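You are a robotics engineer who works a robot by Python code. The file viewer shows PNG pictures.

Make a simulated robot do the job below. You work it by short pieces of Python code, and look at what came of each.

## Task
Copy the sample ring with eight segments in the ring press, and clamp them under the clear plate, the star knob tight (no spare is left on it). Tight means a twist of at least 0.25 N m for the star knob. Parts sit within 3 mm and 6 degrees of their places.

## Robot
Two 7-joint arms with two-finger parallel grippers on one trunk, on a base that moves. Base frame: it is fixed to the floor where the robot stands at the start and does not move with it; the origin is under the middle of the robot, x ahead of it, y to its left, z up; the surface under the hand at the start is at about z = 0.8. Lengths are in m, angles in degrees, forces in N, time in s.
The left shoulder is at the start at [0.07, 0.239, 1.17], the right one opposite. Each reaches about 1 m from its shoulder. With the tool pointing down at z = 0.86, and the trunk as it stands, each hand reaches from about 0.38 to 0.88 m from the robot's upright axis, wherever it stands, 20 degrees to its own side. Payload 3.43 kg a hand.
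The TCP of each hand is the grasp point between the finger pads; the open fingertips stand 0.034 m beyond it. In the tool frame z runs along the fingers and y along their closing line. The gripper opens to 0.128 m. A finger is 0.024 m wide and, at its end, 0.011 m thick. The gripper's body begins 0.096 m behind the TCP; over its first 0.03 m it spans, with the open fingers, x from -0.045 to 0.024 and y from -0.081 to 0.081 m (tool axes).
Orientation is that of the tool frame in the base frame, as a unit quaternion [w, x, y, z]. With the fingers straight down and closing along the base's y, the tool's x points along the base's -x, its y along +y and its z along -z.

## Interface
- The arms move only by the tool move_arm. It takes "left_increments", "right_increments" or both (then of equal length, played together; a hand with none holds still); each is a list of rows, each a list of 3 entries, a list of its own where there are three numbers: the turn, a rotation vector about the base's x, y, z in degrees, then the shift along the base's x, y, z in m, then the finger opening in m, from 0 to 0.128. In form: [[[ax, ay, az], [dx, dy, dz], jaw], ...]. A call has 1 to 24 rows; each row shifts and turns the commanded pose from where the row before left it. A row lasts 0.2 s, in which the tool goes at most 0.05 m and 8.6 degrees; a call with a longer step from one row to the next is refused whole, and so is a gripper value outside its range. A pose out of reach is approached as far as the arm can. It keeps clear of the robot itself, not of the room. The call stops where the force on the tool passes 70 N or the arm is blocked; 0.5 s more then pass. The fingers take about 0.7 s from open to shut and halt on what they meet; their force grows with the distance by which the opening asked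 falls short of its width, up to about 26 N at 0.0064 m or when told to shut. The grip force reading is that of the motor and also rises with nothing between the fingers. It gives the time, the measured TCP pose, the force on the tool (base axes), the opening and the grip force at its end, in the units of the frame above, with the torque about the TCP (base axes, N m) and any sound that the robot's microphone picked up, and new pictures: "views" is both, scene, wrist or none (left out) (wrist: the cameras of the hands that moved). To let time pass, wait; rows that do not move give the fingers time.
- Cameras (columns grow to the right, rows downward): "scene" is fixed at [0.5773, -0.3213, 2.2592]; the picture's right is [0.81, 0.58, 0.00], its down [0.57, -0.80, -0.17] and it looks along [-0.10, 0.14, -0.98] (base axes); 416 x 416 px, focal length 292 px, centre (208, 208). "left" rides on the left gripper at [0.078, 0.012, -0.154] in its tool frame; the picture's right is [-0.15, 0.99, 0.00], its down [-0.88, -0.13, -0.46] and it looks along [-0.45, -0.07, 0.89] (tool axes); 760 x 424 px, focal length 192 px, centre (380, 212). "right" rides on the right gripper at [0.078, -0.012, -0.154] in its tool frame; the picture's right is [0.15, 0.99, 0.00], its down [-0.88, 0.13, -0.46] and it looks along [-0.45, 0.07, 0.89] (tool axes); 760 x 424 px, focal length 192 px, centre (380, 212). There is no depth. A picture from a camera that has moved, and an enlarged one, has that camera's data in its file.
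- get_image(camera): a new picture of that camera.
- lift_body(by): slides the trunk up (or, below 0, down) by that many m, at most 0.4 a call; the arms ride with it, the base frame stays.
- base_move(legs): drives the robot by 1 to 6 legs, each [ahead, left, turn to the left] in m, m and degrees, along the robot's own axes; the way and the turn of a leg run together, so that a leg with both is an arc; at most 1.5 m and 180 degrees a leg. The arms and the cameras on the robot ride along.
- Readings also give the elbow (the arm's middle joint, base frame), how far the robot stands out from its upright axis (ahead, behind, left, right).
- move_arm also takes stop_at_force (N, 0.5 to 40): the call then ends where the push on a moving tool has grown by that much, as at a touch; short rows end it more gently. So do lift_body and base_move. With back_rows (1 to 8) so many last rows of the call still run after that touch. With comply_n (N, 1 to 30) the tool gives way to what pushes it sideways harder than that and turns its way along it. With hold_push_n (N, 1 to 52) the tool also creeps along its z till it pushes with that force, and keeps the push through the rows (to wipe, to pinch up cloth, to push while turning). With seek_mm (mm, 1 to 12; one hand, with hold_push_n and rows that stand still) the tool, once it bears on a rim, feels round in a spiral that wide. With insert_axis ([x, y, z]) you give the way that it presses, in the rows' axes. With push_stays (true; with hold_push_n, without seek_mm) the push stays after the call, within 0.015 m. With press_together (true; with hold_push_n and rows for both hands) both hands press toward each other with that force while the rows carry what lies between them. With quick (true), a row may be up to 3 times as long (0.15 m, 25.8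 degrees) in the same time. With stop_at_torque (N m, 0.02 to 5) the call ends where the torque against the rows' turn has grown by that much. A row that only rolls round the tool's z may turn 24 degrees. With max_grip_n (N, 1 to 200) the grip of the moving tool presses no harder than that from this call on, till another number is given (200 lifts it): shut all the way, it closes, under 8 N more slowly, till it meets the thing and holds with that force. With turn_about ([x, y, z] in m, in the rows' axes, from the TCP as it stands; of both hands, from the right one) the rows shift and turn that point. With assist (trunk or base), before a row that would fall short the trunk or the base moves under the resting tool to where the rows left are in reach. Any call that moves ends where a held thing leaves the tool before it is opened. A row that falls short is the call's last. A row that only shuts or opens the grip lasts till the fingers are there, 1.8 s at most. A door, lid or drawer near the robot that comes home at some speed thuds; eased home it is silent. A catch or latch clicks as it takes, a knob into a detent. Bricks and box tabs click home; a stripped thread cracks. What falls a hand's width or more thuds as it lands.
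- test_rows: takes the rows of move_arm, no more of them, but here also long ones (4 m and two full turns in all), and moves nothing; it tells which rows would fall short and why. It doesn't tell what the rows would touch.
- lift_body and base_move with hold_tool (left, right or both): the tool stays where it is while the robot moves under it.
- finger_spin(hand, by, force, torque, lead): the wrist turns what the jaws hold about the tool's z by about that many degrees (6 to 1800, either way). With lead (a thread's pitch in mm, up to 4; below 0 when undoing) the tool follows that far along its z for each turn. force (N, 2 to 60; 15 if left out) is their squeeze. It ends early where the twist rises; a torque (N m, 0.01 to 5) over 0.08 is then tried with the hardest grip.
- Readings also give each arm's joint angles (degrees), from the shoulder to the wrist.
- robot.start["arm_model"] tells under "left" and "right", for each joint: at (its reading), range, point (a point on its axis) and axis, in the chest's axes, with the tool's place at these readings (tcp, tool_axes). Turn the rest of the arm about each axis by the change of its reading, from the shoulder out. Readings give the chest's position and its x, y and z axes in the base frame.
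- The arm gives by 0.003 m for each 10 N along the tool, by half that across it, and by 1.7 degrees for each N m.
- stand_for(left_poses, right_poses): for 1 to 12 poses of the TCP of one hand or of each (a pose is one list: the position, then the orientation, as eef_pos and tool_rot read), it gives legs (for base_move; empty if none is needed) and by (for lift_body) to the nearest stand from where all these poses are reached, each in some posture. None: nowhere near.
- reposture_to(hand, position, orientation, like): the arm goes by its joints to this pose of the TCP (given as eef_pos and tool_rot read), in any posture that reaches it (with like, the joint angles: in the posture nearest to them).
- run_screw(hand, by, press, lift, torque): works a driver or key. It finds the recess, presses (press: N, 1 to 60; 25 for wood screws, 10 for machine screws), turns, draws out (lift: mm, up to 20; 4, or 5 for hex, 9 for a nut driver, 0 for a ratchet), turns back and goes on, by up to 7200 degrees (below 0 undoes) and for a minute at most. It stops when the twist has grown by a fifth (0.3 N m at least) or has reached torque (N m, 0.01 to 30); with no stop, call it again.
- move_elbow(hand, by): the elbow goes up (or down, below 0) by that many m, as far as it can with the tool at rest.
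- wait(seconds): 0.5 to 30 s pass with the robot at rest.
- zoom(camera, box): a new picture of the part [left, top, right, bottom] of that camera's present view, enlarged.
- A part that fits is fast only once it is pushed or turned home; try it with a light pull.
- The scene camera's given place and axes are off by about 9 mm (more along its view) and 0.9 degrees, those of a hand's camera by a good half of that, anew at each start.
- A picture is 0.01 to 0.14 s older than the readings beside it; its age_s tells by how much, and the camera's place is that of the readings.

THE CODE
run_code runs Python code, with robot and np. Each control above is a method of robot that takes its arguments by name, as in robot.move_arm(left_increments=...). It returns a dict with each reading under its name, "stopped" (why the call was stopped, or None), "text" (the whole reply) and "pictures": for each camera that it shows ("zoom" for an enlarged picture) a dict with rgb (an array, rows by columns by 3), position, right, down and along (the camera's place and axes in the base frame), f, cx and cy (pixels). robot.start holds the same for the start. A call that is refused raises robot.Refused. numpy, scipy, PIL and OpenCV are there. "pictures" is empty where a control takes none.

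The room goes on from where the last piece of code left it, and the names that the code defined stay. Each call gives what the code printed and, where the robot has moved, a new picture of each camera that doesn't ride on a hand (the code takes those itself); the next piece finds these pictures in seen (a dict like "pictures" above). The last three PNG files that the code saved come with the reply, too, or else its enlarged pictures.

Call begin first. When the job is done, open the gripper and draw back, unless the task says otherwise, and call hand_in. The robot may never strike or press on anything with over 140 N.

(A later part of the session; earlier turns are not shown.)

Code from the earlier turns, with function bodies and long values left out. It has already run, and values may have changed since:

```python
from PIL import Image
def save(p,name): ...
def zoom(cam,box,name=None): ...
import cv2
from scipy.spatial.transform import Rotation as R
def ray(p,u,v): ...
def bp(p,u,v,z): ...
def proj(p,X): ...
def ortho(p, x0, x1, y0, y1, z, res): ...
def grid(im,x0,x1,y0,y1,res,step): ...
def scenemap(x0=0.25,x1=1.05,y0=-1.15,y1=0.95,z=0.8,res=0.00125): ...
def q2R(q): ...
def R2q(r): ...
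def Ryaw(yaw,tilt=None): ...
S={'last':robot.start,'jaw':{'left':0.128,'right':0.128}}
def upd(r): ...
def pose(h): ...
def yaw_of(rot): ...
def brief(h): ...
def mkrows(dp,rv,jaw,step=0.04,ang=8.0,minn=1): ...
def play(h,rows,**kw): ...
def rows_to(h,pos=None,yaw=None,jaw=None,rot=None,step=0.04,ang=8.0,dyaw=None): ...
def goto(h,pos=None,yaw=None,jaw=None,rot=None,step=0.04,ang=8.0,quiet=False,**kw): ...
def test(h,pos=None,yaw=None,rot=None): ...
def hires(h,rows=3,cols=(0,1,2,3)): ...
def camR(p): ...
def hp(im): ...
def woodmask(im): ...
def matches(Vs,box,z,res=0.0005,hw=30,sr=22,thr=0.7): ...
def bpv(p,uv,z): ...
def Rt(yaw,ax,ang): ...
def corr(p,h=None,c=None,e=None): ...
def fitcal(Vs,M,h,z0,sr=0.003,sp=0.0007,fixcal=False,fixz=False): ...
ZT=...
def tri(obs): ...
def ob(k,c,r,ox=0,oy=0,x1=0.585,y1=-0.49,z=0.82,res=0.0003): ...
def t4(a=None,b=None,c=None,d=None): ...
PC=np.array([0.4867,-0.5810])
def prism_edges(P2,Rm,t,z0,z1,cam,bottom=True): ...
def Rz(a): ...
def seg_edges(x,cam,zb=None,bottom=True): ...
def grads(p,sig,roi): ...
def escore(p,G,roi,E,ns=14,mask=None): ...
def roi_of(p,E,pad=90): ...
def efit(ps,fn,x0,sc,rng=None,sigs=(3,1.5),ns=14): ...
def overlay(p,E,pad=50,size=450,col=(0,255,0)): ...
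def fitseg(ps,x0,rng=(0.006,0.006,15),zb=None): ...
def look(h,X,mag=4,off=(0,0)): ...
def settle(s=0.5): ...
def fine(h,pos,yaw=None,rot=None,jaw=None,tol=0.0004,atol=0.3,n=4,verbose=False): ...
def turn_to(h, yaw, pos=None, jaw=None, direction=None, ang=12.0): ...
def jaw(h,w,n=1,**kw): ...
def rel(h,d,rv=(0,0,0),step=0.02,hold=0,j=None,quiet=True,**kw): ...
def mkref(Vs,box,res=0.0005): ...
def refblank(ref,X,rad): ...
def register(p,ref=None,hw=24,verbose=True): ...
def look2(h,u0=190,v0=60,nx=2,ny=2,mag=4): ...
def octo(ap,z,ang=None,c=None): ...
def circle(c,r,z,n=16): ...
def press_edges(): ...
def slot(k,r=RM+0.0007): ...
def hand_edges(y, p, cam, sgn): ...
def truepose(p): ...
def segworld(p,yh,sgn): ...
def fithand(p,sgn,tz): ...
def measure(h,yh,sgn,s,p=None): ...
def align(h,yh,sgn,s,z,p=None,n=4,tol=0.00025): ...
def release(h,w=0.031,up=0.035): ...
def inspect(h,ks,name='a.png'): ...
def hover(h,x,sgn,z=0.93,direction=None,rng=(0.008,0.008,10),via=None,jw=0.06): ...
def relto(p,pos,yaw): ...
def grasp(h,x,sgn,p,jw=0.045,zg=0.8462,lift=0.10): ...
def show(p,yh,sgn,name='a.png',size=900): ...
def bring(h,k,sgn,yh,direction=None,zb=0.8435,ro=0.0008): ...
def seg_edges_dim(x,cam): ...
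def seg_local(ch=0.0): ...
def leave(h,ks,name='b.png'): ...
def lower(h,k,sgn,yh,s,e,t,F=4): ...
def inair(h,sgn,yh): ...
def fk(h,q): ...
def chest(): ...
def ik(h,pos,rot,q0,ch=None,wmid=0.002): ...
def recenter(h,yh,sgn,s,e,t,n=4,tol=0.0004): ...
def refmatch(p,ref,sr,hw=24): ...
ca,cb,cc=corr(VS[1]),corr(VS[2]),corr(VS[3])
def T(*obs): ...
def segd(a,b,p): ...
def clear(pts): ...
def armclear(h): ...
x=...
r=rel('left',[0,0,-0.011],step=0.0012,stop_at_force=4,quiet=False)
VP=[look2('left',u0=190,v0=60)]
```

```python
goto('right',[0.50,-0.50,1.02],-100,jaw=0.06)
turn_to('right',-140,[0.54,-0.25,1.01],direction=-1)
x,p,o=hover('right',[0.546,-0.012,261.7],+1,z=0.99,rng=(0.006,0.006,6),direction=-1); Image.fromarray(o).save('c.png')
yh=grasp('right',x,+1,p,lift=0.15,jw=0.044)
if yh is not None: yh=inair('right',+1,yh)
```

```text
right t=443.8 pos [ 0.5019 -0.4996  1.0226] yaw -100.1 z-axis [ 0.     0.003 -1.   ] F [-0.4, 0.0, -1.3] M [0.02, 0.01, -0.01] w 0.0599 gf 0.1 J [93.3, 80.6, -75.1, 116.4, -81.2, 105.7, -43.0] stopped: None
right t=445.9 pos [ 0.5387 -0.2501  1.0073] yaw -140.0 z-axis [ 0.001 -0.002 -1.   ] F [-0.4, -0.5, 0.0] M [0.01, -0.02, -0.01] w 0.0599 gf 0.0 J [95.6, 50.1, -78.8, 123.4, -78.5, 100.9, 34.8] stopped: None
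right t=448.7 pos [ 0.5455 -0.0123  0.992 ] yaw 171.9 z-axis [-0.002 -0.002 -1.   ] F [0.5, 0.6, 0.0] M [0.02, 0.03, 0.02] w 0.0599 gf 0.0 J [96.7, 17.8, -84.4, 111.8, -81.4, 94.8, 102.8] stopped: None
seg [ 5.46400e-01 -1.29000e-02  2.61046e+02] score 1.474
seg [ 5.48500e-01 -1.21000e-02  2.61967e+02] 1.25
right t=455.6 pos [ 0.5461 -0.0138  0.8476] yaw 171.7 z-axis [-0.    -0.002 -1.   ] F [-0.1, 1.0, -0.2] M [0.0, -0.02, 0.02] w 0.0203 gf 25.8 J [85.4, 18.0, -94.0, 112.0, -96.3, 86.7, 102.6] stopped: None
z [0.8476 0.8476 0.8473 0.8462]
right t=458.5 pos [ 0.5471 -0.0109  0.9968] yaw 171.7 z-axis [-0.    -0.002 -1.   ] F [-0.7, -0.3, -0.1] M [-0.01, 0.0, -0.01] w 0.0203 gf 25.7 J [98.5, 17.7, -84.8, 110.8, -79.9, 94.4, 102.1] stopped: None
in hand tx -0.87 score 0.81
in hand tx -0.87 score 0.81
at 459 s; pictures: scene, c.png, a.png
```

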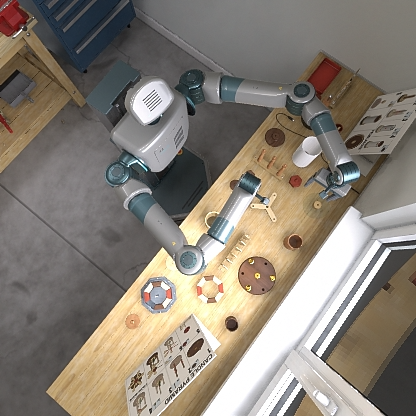

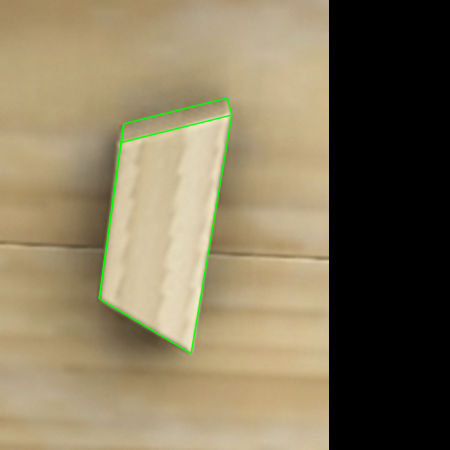

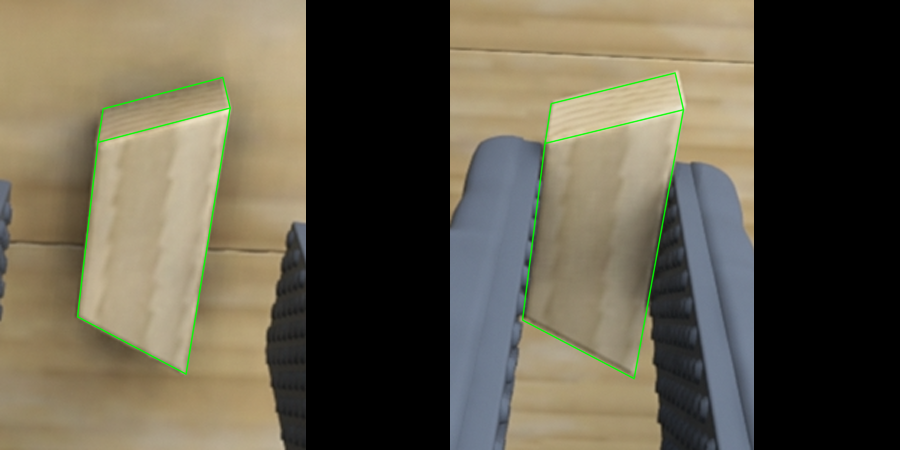

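```python
turn_to('right',177.5,[0.50,-0.50,0.99])
goto('right',[0.4845,-0.632,0.96],177.5,quiet=True); settle()
yh=inair('right',+1,yh); Image.fromarray(fithand(S['ph'],+1,yh[2])[1]).save('c.png')
s,p,e,t=bring('right',6,+1,yh,ro=0.0006,zb=0.8415)
e,t=recenter('right',yh,+1,s,e,t)
ok,yh,p,e,t=lower('right',6,+1,yh,s,e,t)
if ok: p,out=leave('right',range(8))
```

```text
right t=461.7 pos [ 0.499  -0.5016  0.99  ] yaw 177.5 z-axis [ 0.002  0.008 -1.   ] F [-0.5, -1.0, 0.2] M [0.01, 0.03, -0.05] w 0.0203 gf 26.3 J [90.8, 82.0, -77.1, 117.5, -83.4, 101.6, 38.8] stopped: None
in hand tx -0.43 score 0.95
in hand tx -0.43 score 0.95
right t=465.0 pos [ 0.4861 -0.633   0.9615] yaw 177.5 z-axis [-0.004 -0.002 -1.   ] F [0.4, -0.3, -0.2] M [0.03, 0.01, -0.01] w 0.0203 gf 25.9 J [85.6, 90.1, -77.0, 103.8, -88.2, 98.4, 16.3] stopped: None
right t=466.2 pos [ 0.4845 -0.6318  0.8884] yaw 177.5 z-axis [-0.004 -0.002 -1.   ] F [0.1, -0.4, -0.7] M [0.02, 0.02, 0.04] w 0.0203 gf 26.2 J [78.5, 90.7, -81.5, 104.6, -90.9, 87.1, 16.5] stopped: None
reg n 239 rot [ 0.02  0.01 -0.01] pos [1.3  0.95 0.47] med [0.03 0.09] sd [0.06 0.07 0.06]
  bottom z 0.8421 to go mm [0.82 0.05] deg [ 0.25 -0.14  0.05]
reg n 232 rot [-0.   -0.08  0.11] pos [ 0.   -0.31 -0.08] med [0.03 0.08] sd [0.06 0.07 0.06]
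  bottom z 0.8422 to go mm [-0.85 -0.47] deg [-0.1   0.21  0.06]
reg n 239 rot [-0.07 -0.01 -0.04] pos [-0.25  0.18  0.88] med [0.03 0.09] sd [0.06 0.07 0.05]
  bottom z 0.8417 to go mm [ 0.16 -0.61] deg [-0.1   0.21  0.06]
reg n 238 rot [-0.07 -0.   -0.05] pos [-0.25  0.15  0.89] med [0.03 0.1 ] sd [0.06 0.07 0.06]
  bottom z 0.8418 to go mm [ 0.16 -0.58] deg [-0.1   0.21  0.06]
reg n 238 rot [-0.01 -0.1   0.  ] pos [0.84 0.6  1.12] med [0.02 0.08] sd [0.06 0.07 0.05]
  bottom z 0.8412 to go mm [-0.82  0.28] deg [-0.1   0.19  0.05]
reg n 235 rot [-0.01 -0.1  -0.  ] pos [0.83 0.61 1.13] med [0.03 0.07] sd [0.06 0.07 0.06]
  bottom z 0.8413 to go mm [-0.79  0.36] deg [-0.1   0.19  0.06]
reg n 242 rot [ 0.01 -0.1   0.04] pos [ 1.32 -0.23  0.81] med [0.03 0.07] sd [0.06 0.07 0.05]
  bottom z 0.8415 to go mm [0.97 0.1 ] deg [-0.1   0.2   0.06]
right t=474.7 pos [ 0.4848 -0.6323  0.8707] yaw 177.5 z-axis [ 0.004 -0.    -1.   ] F [0.2, -0.4, 0.0] M [-0.02, -0.01, 0.01] w 0.0203 gf 26.2 J [76.7, 90.6, -82.5, 104.1, -91.3, 84.0, 16.2] stopped: None
reg n 196 rot [ 0.01 -0.06 -0.  ] pos [-0.66 -0.45  0.76] med [0.03 0.08] sd [0.06 0.07 0.06]
  bottom z 0.8248 to go mm [-0.73 -0.04] deg [-0.1   0.2   0.05]
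STOPPED stopped in row 12 (right hand): the force on the tool changed by as much as was asked; the commanded pose now lies on the row's line, as far along as the tool got
right t=478.9 pos [ 0.4852 -0.6325  0.8627] yaw 177.5 z-axis [ 0.002  0.002 -1.   ] F [-0.9, -0.4, 2.4] M [0.02, 0.04, -0.01] w 0.0203 gf 25.6 J [75.7, 90.4, -82.9, 103.9, -91.6, 82.7, 16.1] stopped: stopped in row 12 (right hand): the force on the tool changed by as much as was asked; the commanded pose now lies on the row's line, as far along as the tool got
reg n 164 rot [ 0.03 -0.03 -0.  ] pos [-0.22  0.35  1.02] med [0.03 0.07] sd [0.06 0.08 0.06]
  bottom z 0.8155 to go mm [-0.32  0.3 ] deg [-0.14  0.13  0.04]
mean F [-0.75, 0.96, 1.15]
in hand tx -1.03 score 0.92
  bottom z 0.8142 to go mm [0.28 0.27] deg [-0.14  0.13  0.04]
reg n 336 rot [ 0.04 -0.03  0.04] pos [-0.24  0.26 -0.85] med [0.02 0.08] sd [0.08 0.07 0.04]
slot 0 radial 1.57 tang 0.97 ang 0.26 score 1.96
slot 1 radial 1.06 tang -0.34 ang -0.08 score 1.87
slot 2 radial 1.21 tang 0.34 ang 0.17 score 1.81
slot 3 radial 0.83 tang -1.06 ang 0.14 score 1.49
slot 4 radial 1.21 tang -0.71 ang 0.01 score 1.74
slot 5 radial 0.26 tang 1.01 ang 0.39 score 1.34
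slot 6 radial 0.94 tang 0.29 ang 0.09 score 1.92
slot 7 radial 0.97 tang -0.60 ang -0.12 score 1.42
at 485 s; pictures: scene, c.png, a.png, b.png
```

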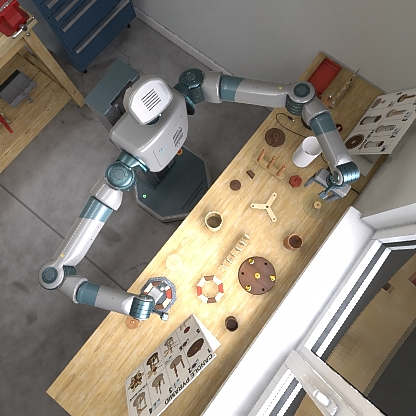

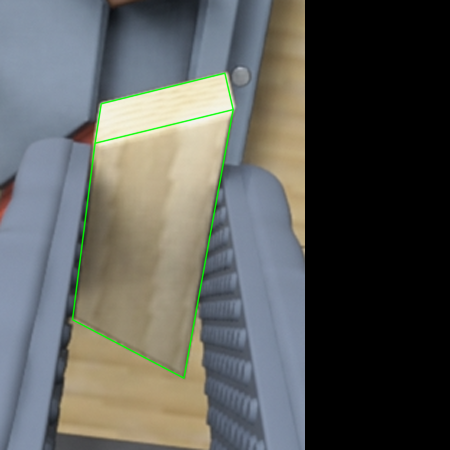

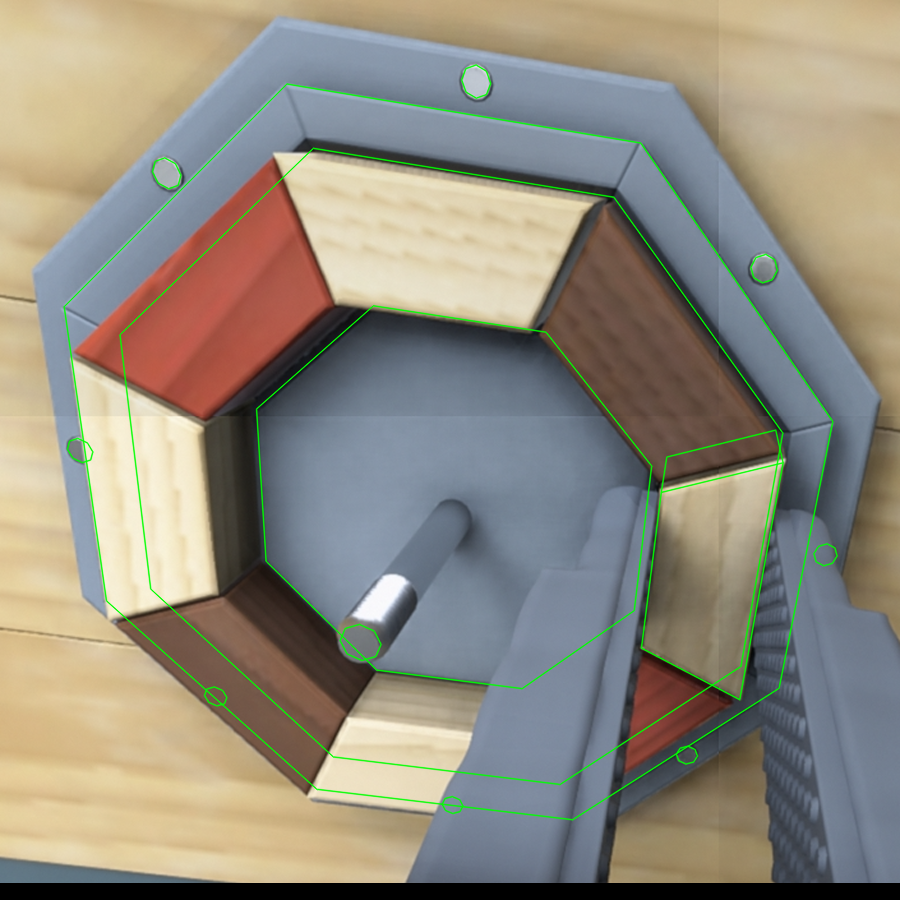

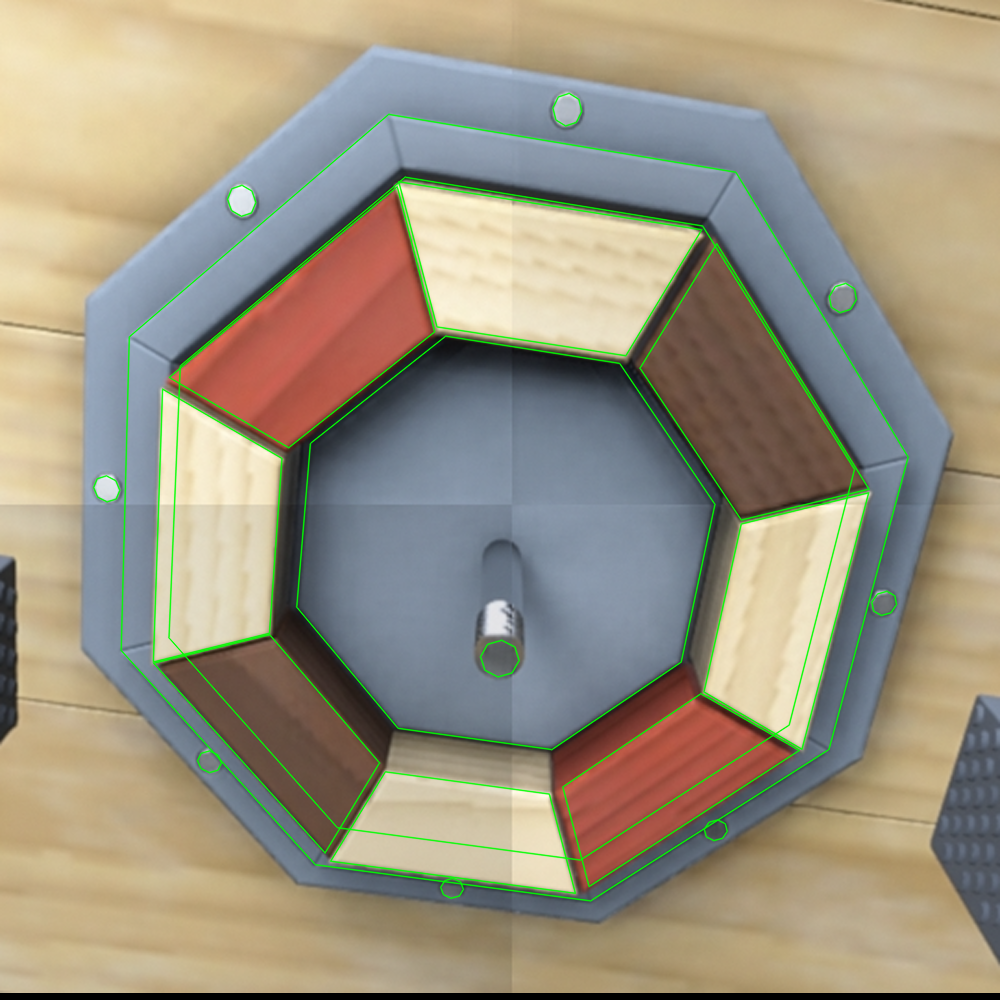

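```python
turn_to('right',-120,[0.46,-0.74,0.97],jaw=0.128,direction=+1); 
turn_to('right',-90,[0.46,-0.80,0.93],direction=+1); settle()
po=look('right',[PC[0],PC[1],0.83],4); save(po,'c.png')
goto('right',[0.44,-0.74,1.03],-90,jaw=0.06)
test('left',[0.863,0.225,0.849],10)
turn_to('left',10,[0.84,0.22,1.02],direction=-1,jaw=0.08); goto('left',[0.862,0.224,0.97],10); settle(); print(armclear('left'))
VP.append(look2('left',u0=190,v0=60)); save(VP[1],'a.png')
save(robot.get_image(camera='left')['pictures']['left'],'b.png')
```

```text
right t=487.6 pos [ 0.4584 -0.7396  0.9711] yaw -119.7 z-axis [ 0.004  0.005 -1.   ] F [1.2, -0.1, 0.4] M [-0.01, 0.01, 0.02] w 0.1279 gf 0.0 J [78.5, 93.6, -69.5, 88.9, -89.3, 98.6, -64.7] stopped: None
right t=488.9 pos [ 0.4607 -0.7989  0.9288] yaw -90.0 z-axis [-0.001  0.004 -1.   ] F [-0.2, 0.3, -0.2] M [-0.01, 0.01, 0.03] w 0.1279 gf 0.2 J [74.3, 91.7, -71.5, 76.5, -89.9, 92.6, -105.1] stopped: None
right t=490.8 pos [ 0.4415 -0.7399  1.0275] yaw -90.2 z-axis [-0.001  0.004 -1.   ] F [0.7, -0.8, 1.5] M [0.01, 0.01, -0.01] w 0.0602 gf 0.0 J [79.6, 94.0, -61.4, 88.9, -89.4, 108.1, -94.6] stopped: None
every row is in reach
left t=494.3 pos [0.8376 0.2197 1.0201] yaw 10.0 z-axis [-0.006 -0.001 -1.   ] F [0.8, -0.4, -0.9] M [-0.02, 0.0, 0.01] w 0.0796 gf 0.1 J [99.2, 20.7, -90.8, 48.4, -85.1, 97.7, -142.0] stopped: None
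left t=495.2 pos [0.8626 0.226  0.9702] yaw 10.0 z-axis [ 0.002 -0.002 -1.   ] F [-0.5, -0.3, -0.6] M [0.0, -0.02, 0.0] w 0.0796 gf 0.1 J [95.3, 17.8, -91.5, 40.8, -86.9, 93.5, -147.0] stopped: None
({'stem': 0.334, 'stick': 0.318, 'tube': 0.259, 'led': 0.496, 'led4': 0.611}, array([0.535, 0.329, 1.184]))
at 496 s; pictures: scene, c.png, a.png, b.png
```

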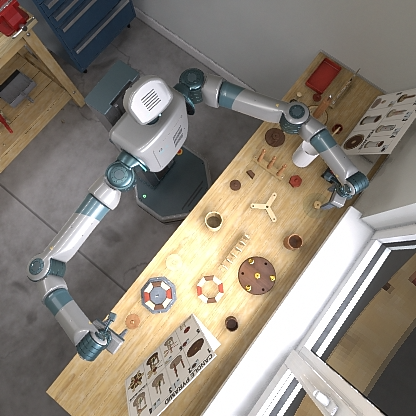

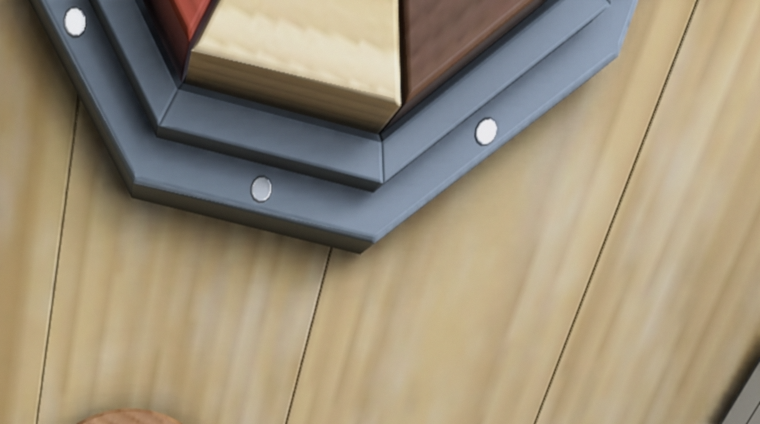

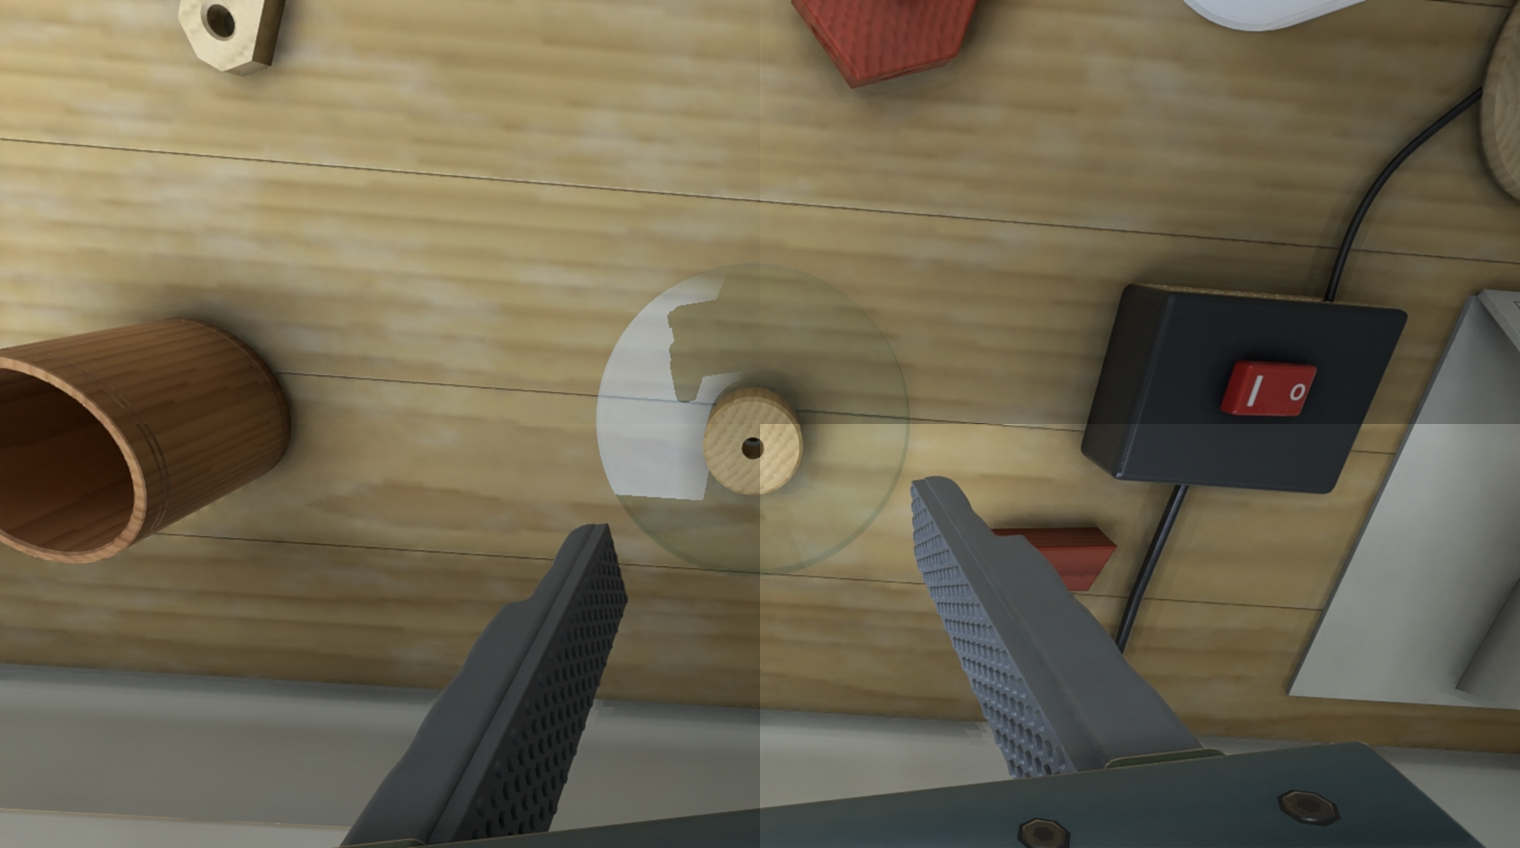

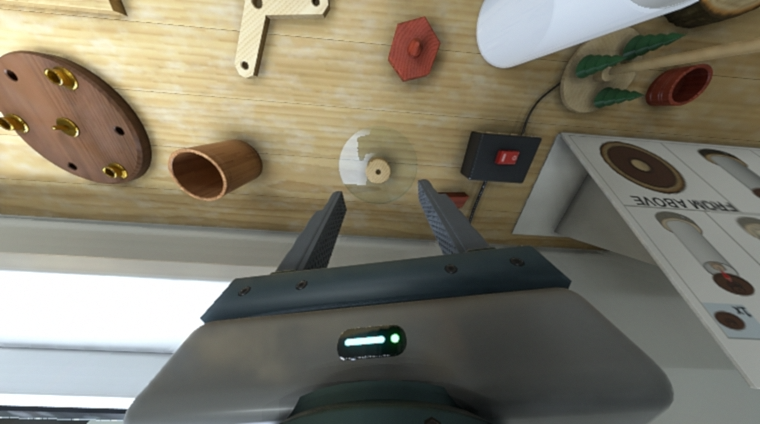

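```python
print(tri([(corr(VP[0]),632,464),(corr(VP[1]),753,448),(ca,1105,870),(cb,823,825)]))
def hub_edges(y,cam): return circle(y[:2],y[3],y[2],16)+circle(y[:2],y[4],y[2],16)
def hole_edges(y,cam): return circle(y[:2],y[3],y[2],16)
ps=[corr(VP[0]),corr(VP[1])]
hy,sc=efit(ps,hole_edges,[0.863,0.2247,0.831,0.0045],[0.001,0.001,0.001,0.0005],(0.002,0.002,0.002,0.0005),ns=3); print(hy.round(4),sc)
r=goto('left',[hy[0],hy[1],0.885],10,jaw=0.065,step=0.012,stop_at_force=5); print(armclear('left')); settle()
p=look('left',[hy[0],hy[1],0.83],4)
HZ=0.831
h2,sc=efit([corr(p)],lambda y,c:circle(y[:2],y[2],HZ,16),[hy[0],hy[1],0.0045],[0.001,0.001,0.0005],(0.003,0.003,0.0005),ns=3); print(h2.round(4),sc)
Image.fromarray(overlay(corr(p),circle(h2,h2[2],HZ)+circle(h2,0.020,HZ)+circle(h2,0.020,0.807)+circle(h2,0.0675,0.807,40),size=900)).save('a.png')
```

```text
(array([0.86705879, 0.22143878, 0.8271969 ]), [[0.2, -0.3], [0.1, -2.5], [-1.1, -0.5], [1.5, 2.3]])
[0.8671 0.2212 0.8301 0.0042] 2.1563690372700384
left t=499.6 pos [0.8664 0.2204 0.8838] yaw 10.0 z-axis [ 0.002 -0.002 -1.   ] F [0.9, 1.0, -0.2] M [0.01, 0.01, 0.0] w 0.0643 gf 0.1 J [89.0, 16.6, -92.4, 39.2, -88.7, 87.1, -147.5] stopped: None
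({'stem': 0.322, 'stick': 0.289, 'tube': 0.217, 'led': 0.482, 'led4': 0.602}, array([0.539, 0.32 , 1.138]))
[0.8653 0.2217 0.0044] 2.0468929254963766
at 500 s; pictures: scene, a.png
```

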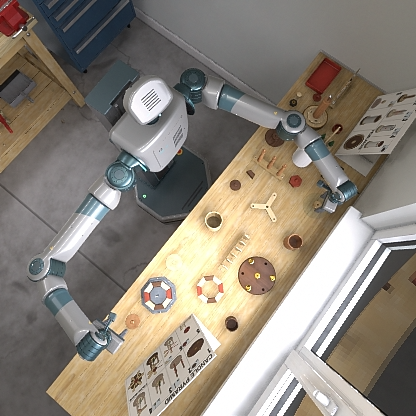

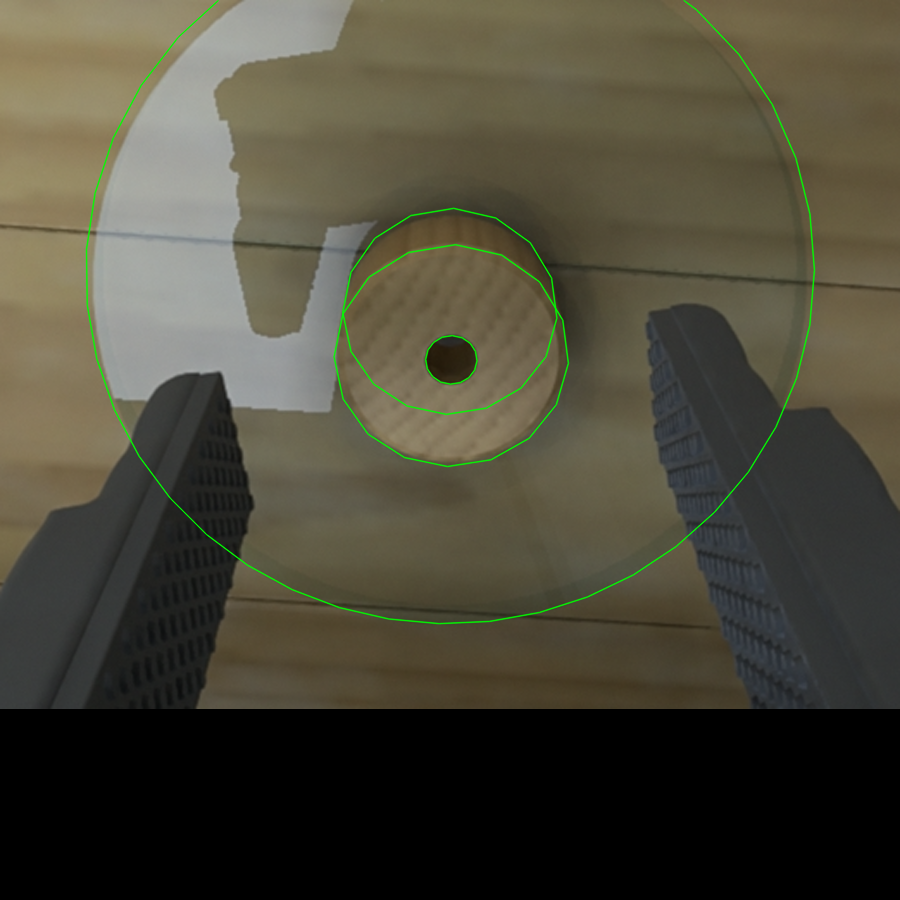

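```python
HZ=0.829
h2,sc=efit([corr(p)],lambda y,c:circle(y[:2],y[2],HZ,16),h2,[0.001,0.001,0.0005],(0.002,0.002,0.0003),ns=3); print(h2.round(4))
d,rv=relto(p,[h2[0],h2[1],0.8465],10)
r=rel('left',d,rv,j=0.058,step=0.008,stop_at_force=5,quiet=False)
if not r['stopped']:
    jaw('left',0.046); jaw('left',0.0); settle(); brief('left')
    pG=look('left',[hy[0],hy[1],0.83],5); tpG,trG=truepose(pG); print(tpG,trG.as_matrix()[:,2])
    r=rel('left',[0,0,0.02],step=0.006,stop_at_force=8,quiet=False)
    rel('left',[-0.02,0,0.10],step=0.02); settle(); brief('left'); print(S['last']['left_mean force'])
    tp,tr=pose('left'); pH=look('left',tp+tr.apply([0,0,0.02]),5)
    Image.fromarray(np.vstack([pG['rgb'],pH['rgb']])).save('a.png')
```

```text
[0.866  0.2217 0.0044]
left t=502.2 pos [0.8664 0.2207 0.8463] yaw 9.9 z-axis [-0.006 -0.003 -1.   ] F [-0.3, -0.1, -0.2] M [0.01, -0.01, -0.01] w 0.0576 gf 0.0 J [86.1, 15.6, -92.6, 36.6, -89.0, 84.9, -149.1] stopped: None
left t=504.5 pos [0.8667 0.2211 0.8461] yaw 9.9 z-axis [-0.012  0.001 -1.   ] F [-0.4, -0.4, 0.3] M [0.0, -0.09, -0.02] w 0.0385 gf 25.9 J [86.1, 15.3, -92.6, 35.8, -89.0, 85.1, -149.5] stopped: None
[0.86627356 0.22261844 0.84554971] [-0.00964153  0.00137545 -0.99995257]
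left t=505.8 pos [0.8669 0.2225 0.8664] yaw 10.0 z-axis [-0.012  0.001 -1.   ] F [0.5, 0.2, -1.1] M [0.01, -0.01, 0.02] w 0.0385 gf 26.5 J [87.6, 15.7, -92.4, 36.9, -88.7, 86.6, -148.9] stopped: None
left t=507.9 pos [0.8479 0.2216 0.9672] yaw 10.0 z-axis [-0.004 -0.002 -1.   ] F [-0.3, 0.2, -1.9] M [0.0, 0.0, -0.01] w 0.0385 gf 26.2 J [95.1, 20.7, -90.9, 48.0, -86.8, 93.8, -142.7] stopped: None
[0.19, -0.19, -1.4]
at 508 s; pictures: scene, a.png
```

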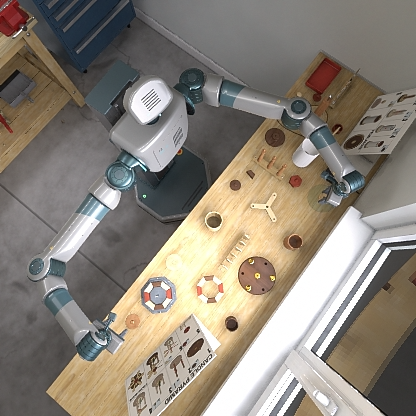

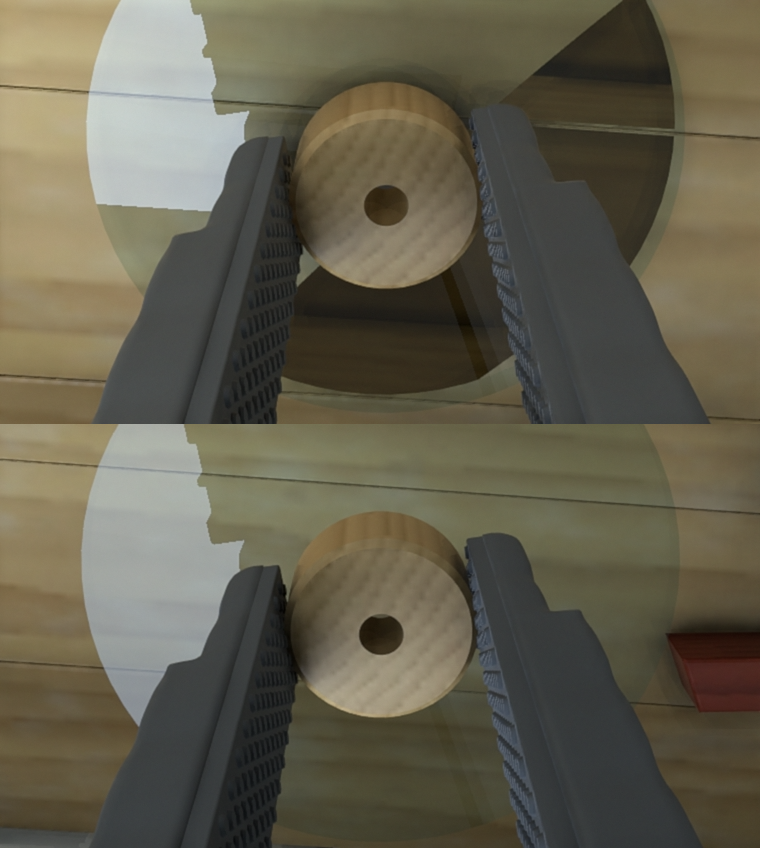

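```python
def hubfn(y,cam): return circle(y[:2],y[3],y[2],16)+[e for e in circle(y[:2],0.0193,y[2]-0.0008,24)]
cG=corr(pG)
hg,sc=efit([cG],lambda y,c:circle(y[:2],y[2],HZ,16),[tpG[0],tpG[1],0.0044],[0.001,0.001,0.0005],(0.002,0.002,0.0003),ns=3); print(hg.round(4),sc)
PL={'top':trG.inv().apply(np.r_[hg[:2],HZ]-tpG),'up':trG.inv().apply([0,0,1.])}; print(PL)
E=circle(hg,hg[2],HZ)+circle(hg,0.0195,HZ-0.001,32)+circle(hg,0.0195,0.807,32)+circle(hg,0.066,0.807,48)+circle(hg,0.066,ZT,48)
Image.fromarray(overlay(cG,E,size=1000)).save('a.png')
goto('left',[0.80,0.19,1.06],10)
goto('left',[0.58,-0.02,1.04],10)
r=upd(robot.base_move(legs=[[-0.045,0,0],[0,-0.42,0]])); print(r['stopped'],r['chest position'],r['robot x, y, heading']); brief('left'); brief('right')
```

```text
[0.866  0.2226 0.0045] 1.839690074066633
{'top': array([1.26860126e-04, 1.07091739e-05, 1.65517042e-02]), 'up': array([ 0.00925304,  0.00303844, -0.99995257])}
left t=509.5 pos [0.7977 0.1902 1.0614] yaw 10.0 z-axis [-0.004 -0.    -1.   ] F [0.2, 0.2, -1.6] M [0.01, 0.01, -0.01] w 0.0385 gf 25.9 J [102.4, 23.8, -89.5, 61.6, -82.5, 100.1, -131.5] stopped: None
left t=511.7 pos [ 0.5819 -0.0213  1.0399] yaw 10.0 z-axis [ 0.002  0.002 -1.   ] F [0.4, 1.0, -2.0] M [0.01, 0.05, -0.01] w 0.0385 gf 26.2 J [103.7, 15.7, -86.4, 101.6, -75.7, 94.3, -83.2] stopped: None
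None [0.0051, -0.4401, 1.1418] [0.0034, -0.4376, -0.6]
left t=515.5 pos [ 0.5334 -0.4538  1.0398] yaw 9.2 z-axis [ 0.006  0.002 -1.   ] F [-0.2, 0.2, -0.7] M [0.01, 0.0, 0.04] w 0.0385 gf 26.3 J [103.8, 15.7, -86.4, 101.8, -75.9, 94.2, -83.0] stopped: None
right t=515.5 pos [ 0.382  -1.1707  1.0277] yaw -90.8 z-axis [-0.003  0.    -1.   ] F [0.5, 0.9, 0.5] M [0.01, 0.0, 0.01] w 0.0602 gf 0.0 J [80.1, 93.8, -61.2, 89.1, -89.8, 108.8, -94.4] stopped: None
at 515 s; pictures: scene, a.png
```

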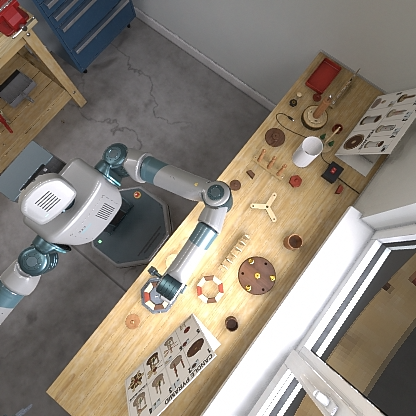

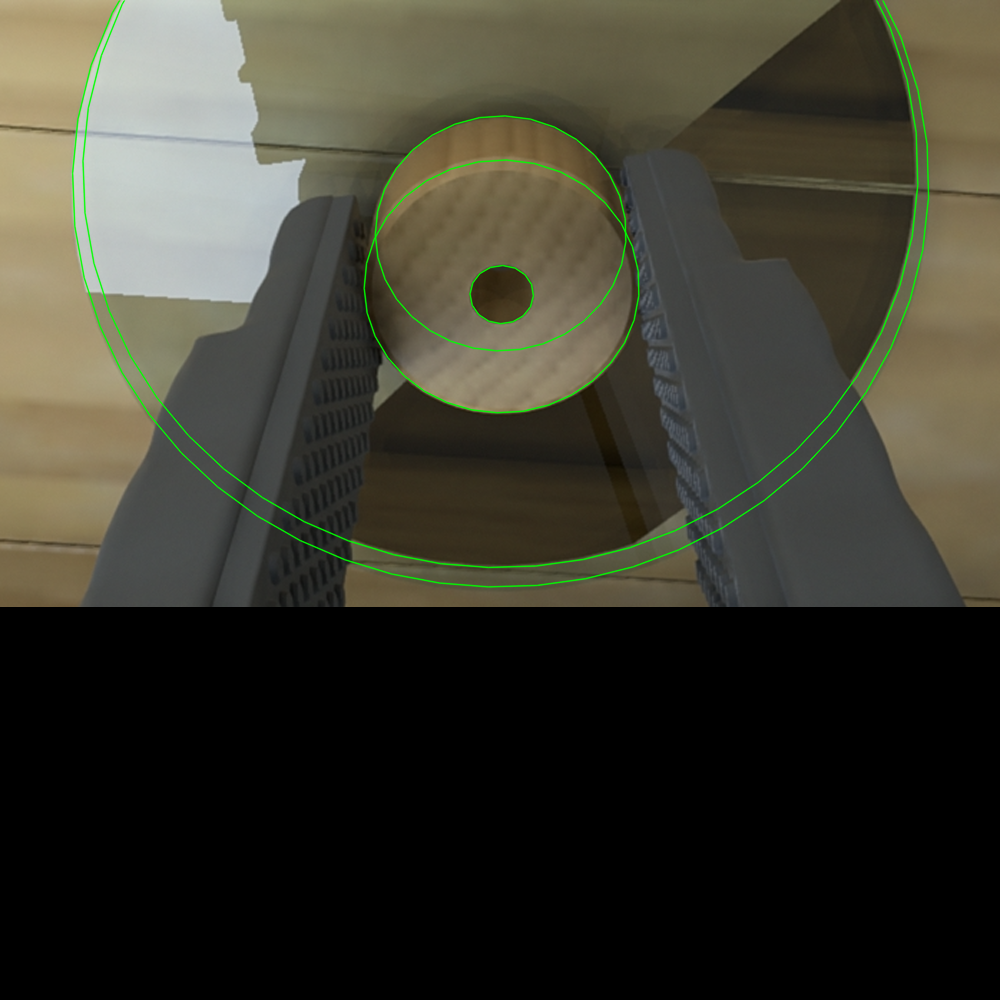

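```python
def woodmask(im):
    hsv=cv2.cvtColor(im,cv2.COLOR_RGB2HSV); return (hsv[...,0]>15)&(hsv[...,0]<36)&(hsv[...,1]>25)&(hsv[...,2]>80)
def axis_state(h,top,up,L,p=None):
    if p is None: settle(); p=look2(h,u0=130,v0=30,nx=2,ny=2,mag=3); register(p)
    tp,tr=truepose(p); T_=tp+tr.apply(top); u=tr.apply(up); B_=T_-L*u
    rv=np.degrees(np.cross(u,[0,0,1.])); e=PC-B_[:2]
    print('  bottom z %.4f'%B_[2],'to go mm',(e*1000).round(2),'tilt',rv.round(2)); return p,e,rv,B_
def axis_align(h,top,up,L,z,n=6,tol=0.00035):
    for i in range(n):
        p,e,rv,B_=axis_state(h,top,up,L)
        if np.linalg.norm(e)<tol and np.linalg.norm(rv)<0.4 and abs(B_[2]-z)<0.001: break
        if i==n-1: break
        tp,tr=truepose(p); d=np.r_[e,z-B_[2]]
        if np.linalg.norm(rv)<0.3: rv=np.zeros(3)
        d=d-(R.from_rotvec(rv,degrees=True).apply(B_-tp)-(B_-tp))
        rel(h,d,rv,step=0.004)
    return p,e,B_
def showplate(p,name='a.png'):
    tp,tr=truepose(p); T_=tp+tr.apply(PL['top']); B_=T_-0.028*tr.apply(PL['up'])
    Image.fromarray(overlay(corr(p),press_edges()+circle(T_,0.0045,T_[2])+circle(B_,0.066,B_[2]+0.006,48),size=1000)).save(name)
test('left',[PC[0],PC[1],0.882],10)
goto('left',[PC[0],PC[1],0.97],10); goto('left',[PC[0],PC[1],0.937],10,step=0.012)
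p,e,B_=axis_align('left',PL['top'],PL['up'],0.028,0.8855)
h3,sc=efit([corr(p)],lambda y,c:circle(y[:2],0.0045,B_[2]+0.028,16),[PC[0],PC[1]],[0.001,0.001],(0.002,0.002),ns=3); print('hole seen at',((h3-PC)*1000).round(2))
showplate(p)
```

```text
every row is in reach
left t=517.3 pos [ 0.486  -0.5804  0.9704] yaw 9.8 z-axis [ 0.002  0.    -1.   ] F [-0.9, -0.9, -1.2] M [-0.01, -0.02, 0.01] w 0.0385 gf 26.4 J [98.8, -0.6, -89.8, 96.5, -81.5, 89.0, -72.3] stopped: None
left t=518.7 pos [ 0.4877 -0.5816  0.9349] yaw 10.4 z-axis [ 0.  0. -1.] F [0.0, 0.3, -1.6] M [-0.01, 0.04, 0.0] w 0.0385 gf 25.6 J [96.2, -0.7, -92.1, 96.9, -84.4, 87.1, -71.5] stopped: None
reg n 706 rot [ 0.02 -0.01 -0.14] pos [0.65 0.43 0.86] med [0.02 0.09] sd [0.05 0.05 0.03]
  bottom z 0.8914 to go mm [-1.83 -0.42] tilt [-0.01  0.67  0.  ]
reg n 694 rot [-0.03 -0.08 -0.08] pos [ 0.68 -0.27 -0.41] med [0.02 0.09] sd [0.05 0.05 0.03]
  bottom z 0.8863 to go mm [0.13 0.83] tilt [ 0.39 -0.16  0.  ]
reg n 695 rot [-0.05 -0.07 -0.08] pos [ 0.19 -0.2   0.97] med [0.02 0.09] sd [0.05 0.05 0.03]
  bottom z 0.8854 to go mm [ 0.33 -0.58] tilt [-0.38 -0.11  0.  ]
reg n 700 rot [-0.08 -0.05 -0.02] pos [ 0.17 -0.18  1.06] med [0.02 0.09] sd [0.05 0.05 0.03]
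  bottom z 0.8857 to go mm [0.17 0.35] tilt [-0.03  0.12  0.  ]
reg n 703 rot [-0.08 -0.06 -0.02] pos [ 0.1  -0.23  1.14] med [0.02 0.1 ] sd [0.05 0.05 0.03]
  bottom z 0.8856 to go mm [0.21 0.4 ] tilt [-0.03  0.13  0.  ]
reg n 689 rot [-0.08 -0.11 -0.03] pos [ 1.35 -0.69  0.73] med [0.02 0.09] sd [0.05 0.05 0.03]
  bottom z 0.8851 to go mm [-0.42 -0.88] tilt [-0.03  0.12  0.  ]
hole seen at [0.43 0.84]
at 525 s; pictures: scene, a.png
```

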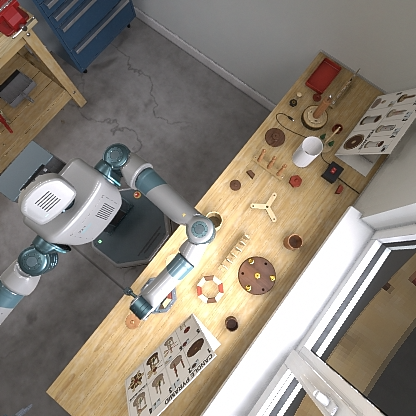

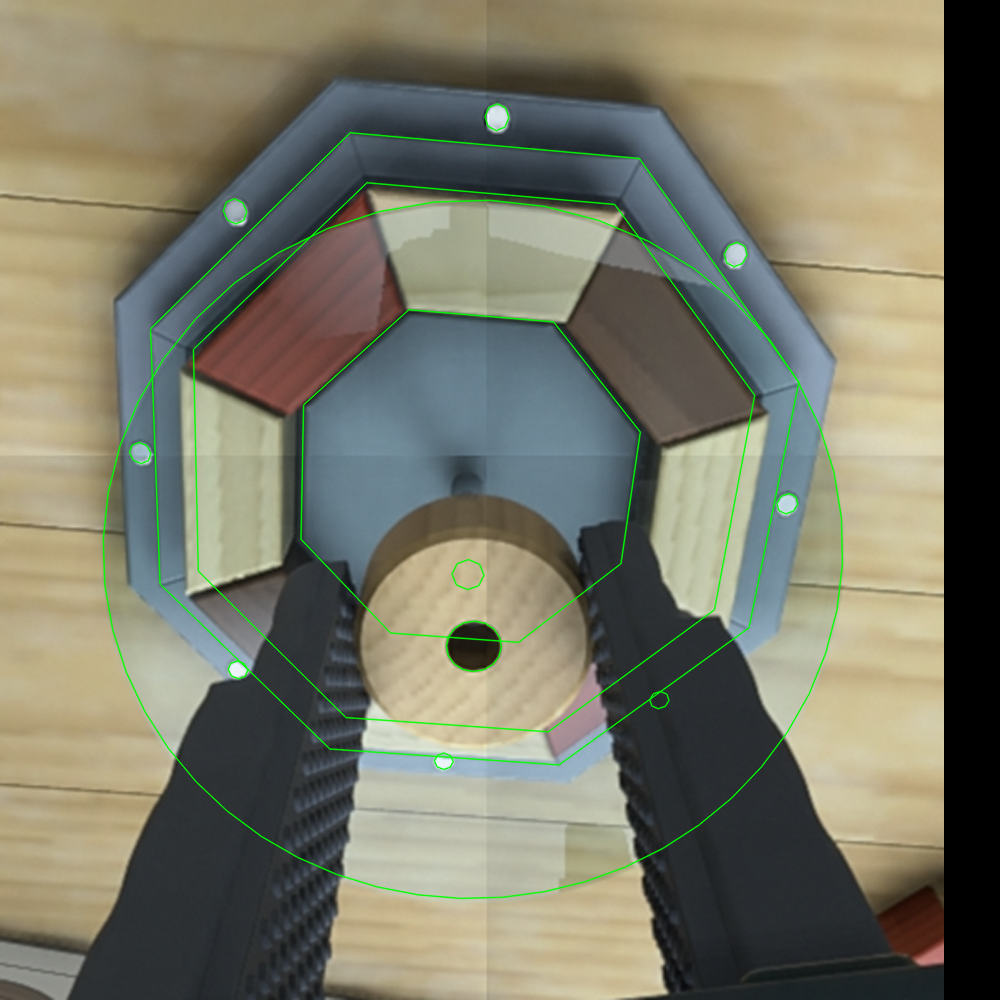

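```python
p,e,B_=(p,e,B_)
rel('left',[e[0]*0.8,e[1]*0.8,0.8825-B_[2]],step=0.002,stop_at_force=4)
p,e,rv,B_=axis_state('left',PL['top'],PL['up'],0.028)
for i in range(3):
    if np.linalg.norm(e)<0.0005: break
    rel('left',[e[0]*0.8,e[1]*0.8,0],stop_at_force=4); p,e,rv,B_=axis_state('left',PL['top'],PL['up'],0.028)
r=rel('left',[0,0,-0.012],step=0.001,stop_at_force=5,quiet=False)
p,e,rv,B_=axis_state('left',PL['top'],PL['up'],0.028); print(S['last']['left_mean force'])
showplate(p)
```

```text
reg n 687 rot [-0.1   0.02 -0.01] pos [ 0.2  -0.01  0.41] med [0.02 0.1 ] sd [0.05 0.05 0.03]
  bottom z 0.8826 to go mm [-0.55  0.82] tilt [-0.03  0.12  0.  ]
reg n 683 rot [ 0.   -0.1  -0.02] pos [ 0.02  0.08 -0.35] med [0.02 0.09] sd [0.05 0.05 0.03]
  bottom z 0.8822 to go mm [-0.41  0.17] tilt [-0.04  0.11  0.  ]
left t=530.4 pos [ 0.4863 -0.5803  0.9159] yaw 10.4 z-axis [-0.01  -0.001 -1.   ] F [-1.2, -1.4, -1.7] M [-0.06, 0.05, -0.02] w 0.0385 gf 26.1 J [94.8, -0.7, -93.9, 97.1, -85.4, 85.3, -71.5] stopped: None
reg n 659 rot [ 0.09 -0.12  0.02] pos [ 0.95 -0.35 -0.73] med [0.02 0.08] sd [0.04 0.05 0.03]
  bottom z 0.8704 to go mm [ 0.41 -0.92] tilt [ 0.1   0.12 -0.  ]
[0.28, -1.58, -0.97]
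at 531 s; pictures: scene, a.png
```

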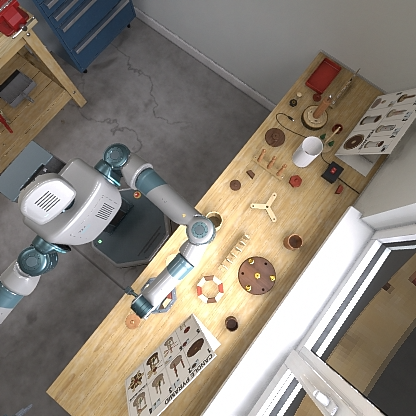

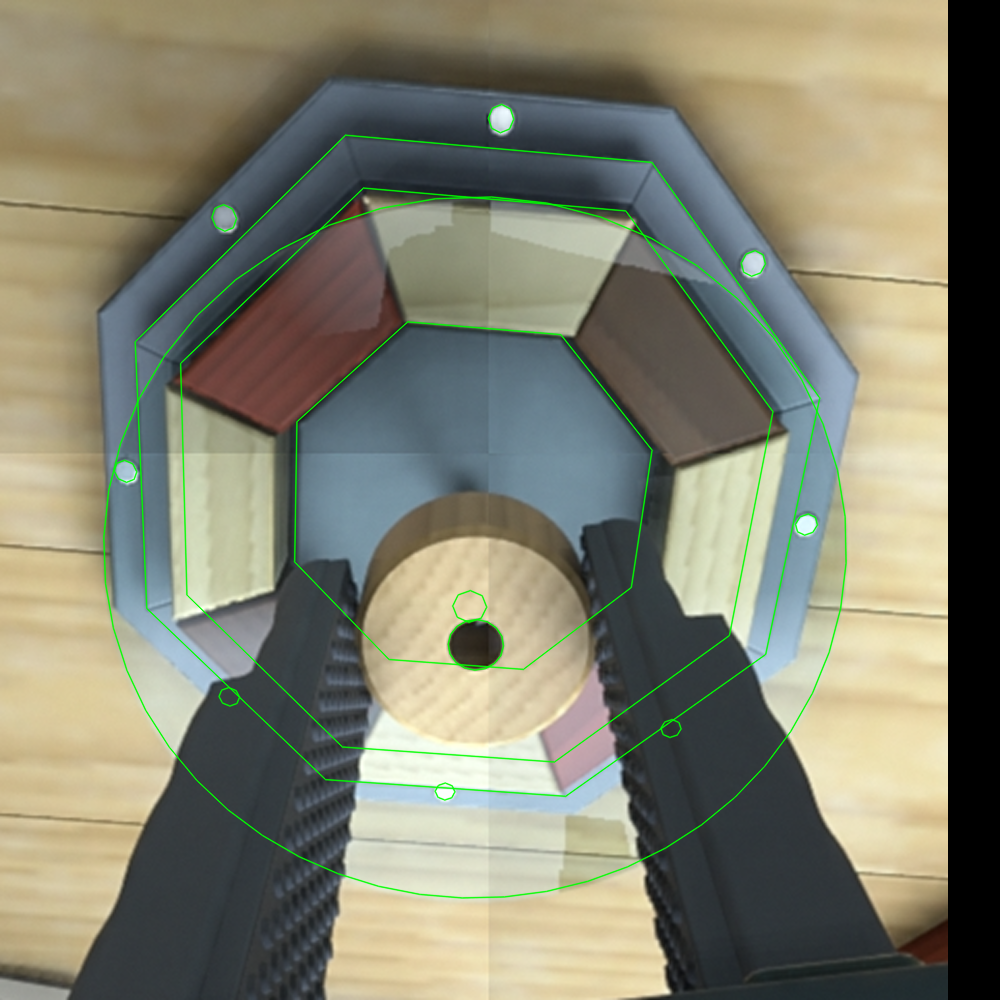

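```python
r=rel('left',[0.0003,-0.0009,-0.003],step=0.001,stop_at_force=6,quiet=False)
r=rel('left',[0,0,-0.022],step=0.002,stop_at_force=6,quiet=False)
if not r['stopped']: r=rel('left',[0,0,-0.012],step=0.001,stop_at_force=6,quiet=False)
p,e,rv,B_=axis_state('left',PL['top'],PL['up'],0.028); print(S['last']['left_mean force'])
showplate(p)
```

```text
left t=532.0 pos [ 0.4855 -0.5799  0.9127] yaw 10.4 z-axis [-0.012  0.001 -1.   ] F [-0.2, -0.2, -1.2] M [-0.07, 0.06, -0.02] w 0.0385 gf 26.3 J [94.6, -0.8, -94.0, 97.0, -85.6, 85.2, -71.6] stopped: None
left t=534.6 pos [ 0.4865 -0.5805  0.8917] yaw 10.4 z-axis [-0.014 -0.001 -1.   ] F [-2.5, -0.3, -0.5] M [-0.05, 0.15, -0.02] w 0.0385 gf 25.8 J [92.7, -0.8, -95.4, 96.7, -87.3, 84.0, -71.7] stopped: None
STOPPED stopped in row 10 (left hand): the force on the tool changed by as much as was asked; the commanded pose now lies on the row's line, as far along as the tool got
left t=537.1 pos [ 0.4853 -0.5804  0.8846] yaw 10.3 z-axis [-0.012  0.001 -1.   ] F [-1.9, 0.2, 0.2] M [-0.06, 0.03, 0.01] w 0.0385 gf 25.7 J [92.3, -0.9, -95.9, 96.8, -88.0, 83.7, -71.5] stopped: stopped in row 10 (left hand): the force on the tool changed by as much as was asked; the commanded pose now lies on the row's line, as far along as the tool got
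reg n 564 rot [ 0.06  0.01 -0.1 ] pos [ 0.93 -0.38  0.49] med [0.03 0.09] sd [0.03 0.04 0.03]
  bottom z 0.8400 to go mm [-0.22 -0.42] tilt [ 0.05  0.06 -0.  ]
[-1.11, 0.42, -0.72]
at 538 s; pictures: scene, a.png
```

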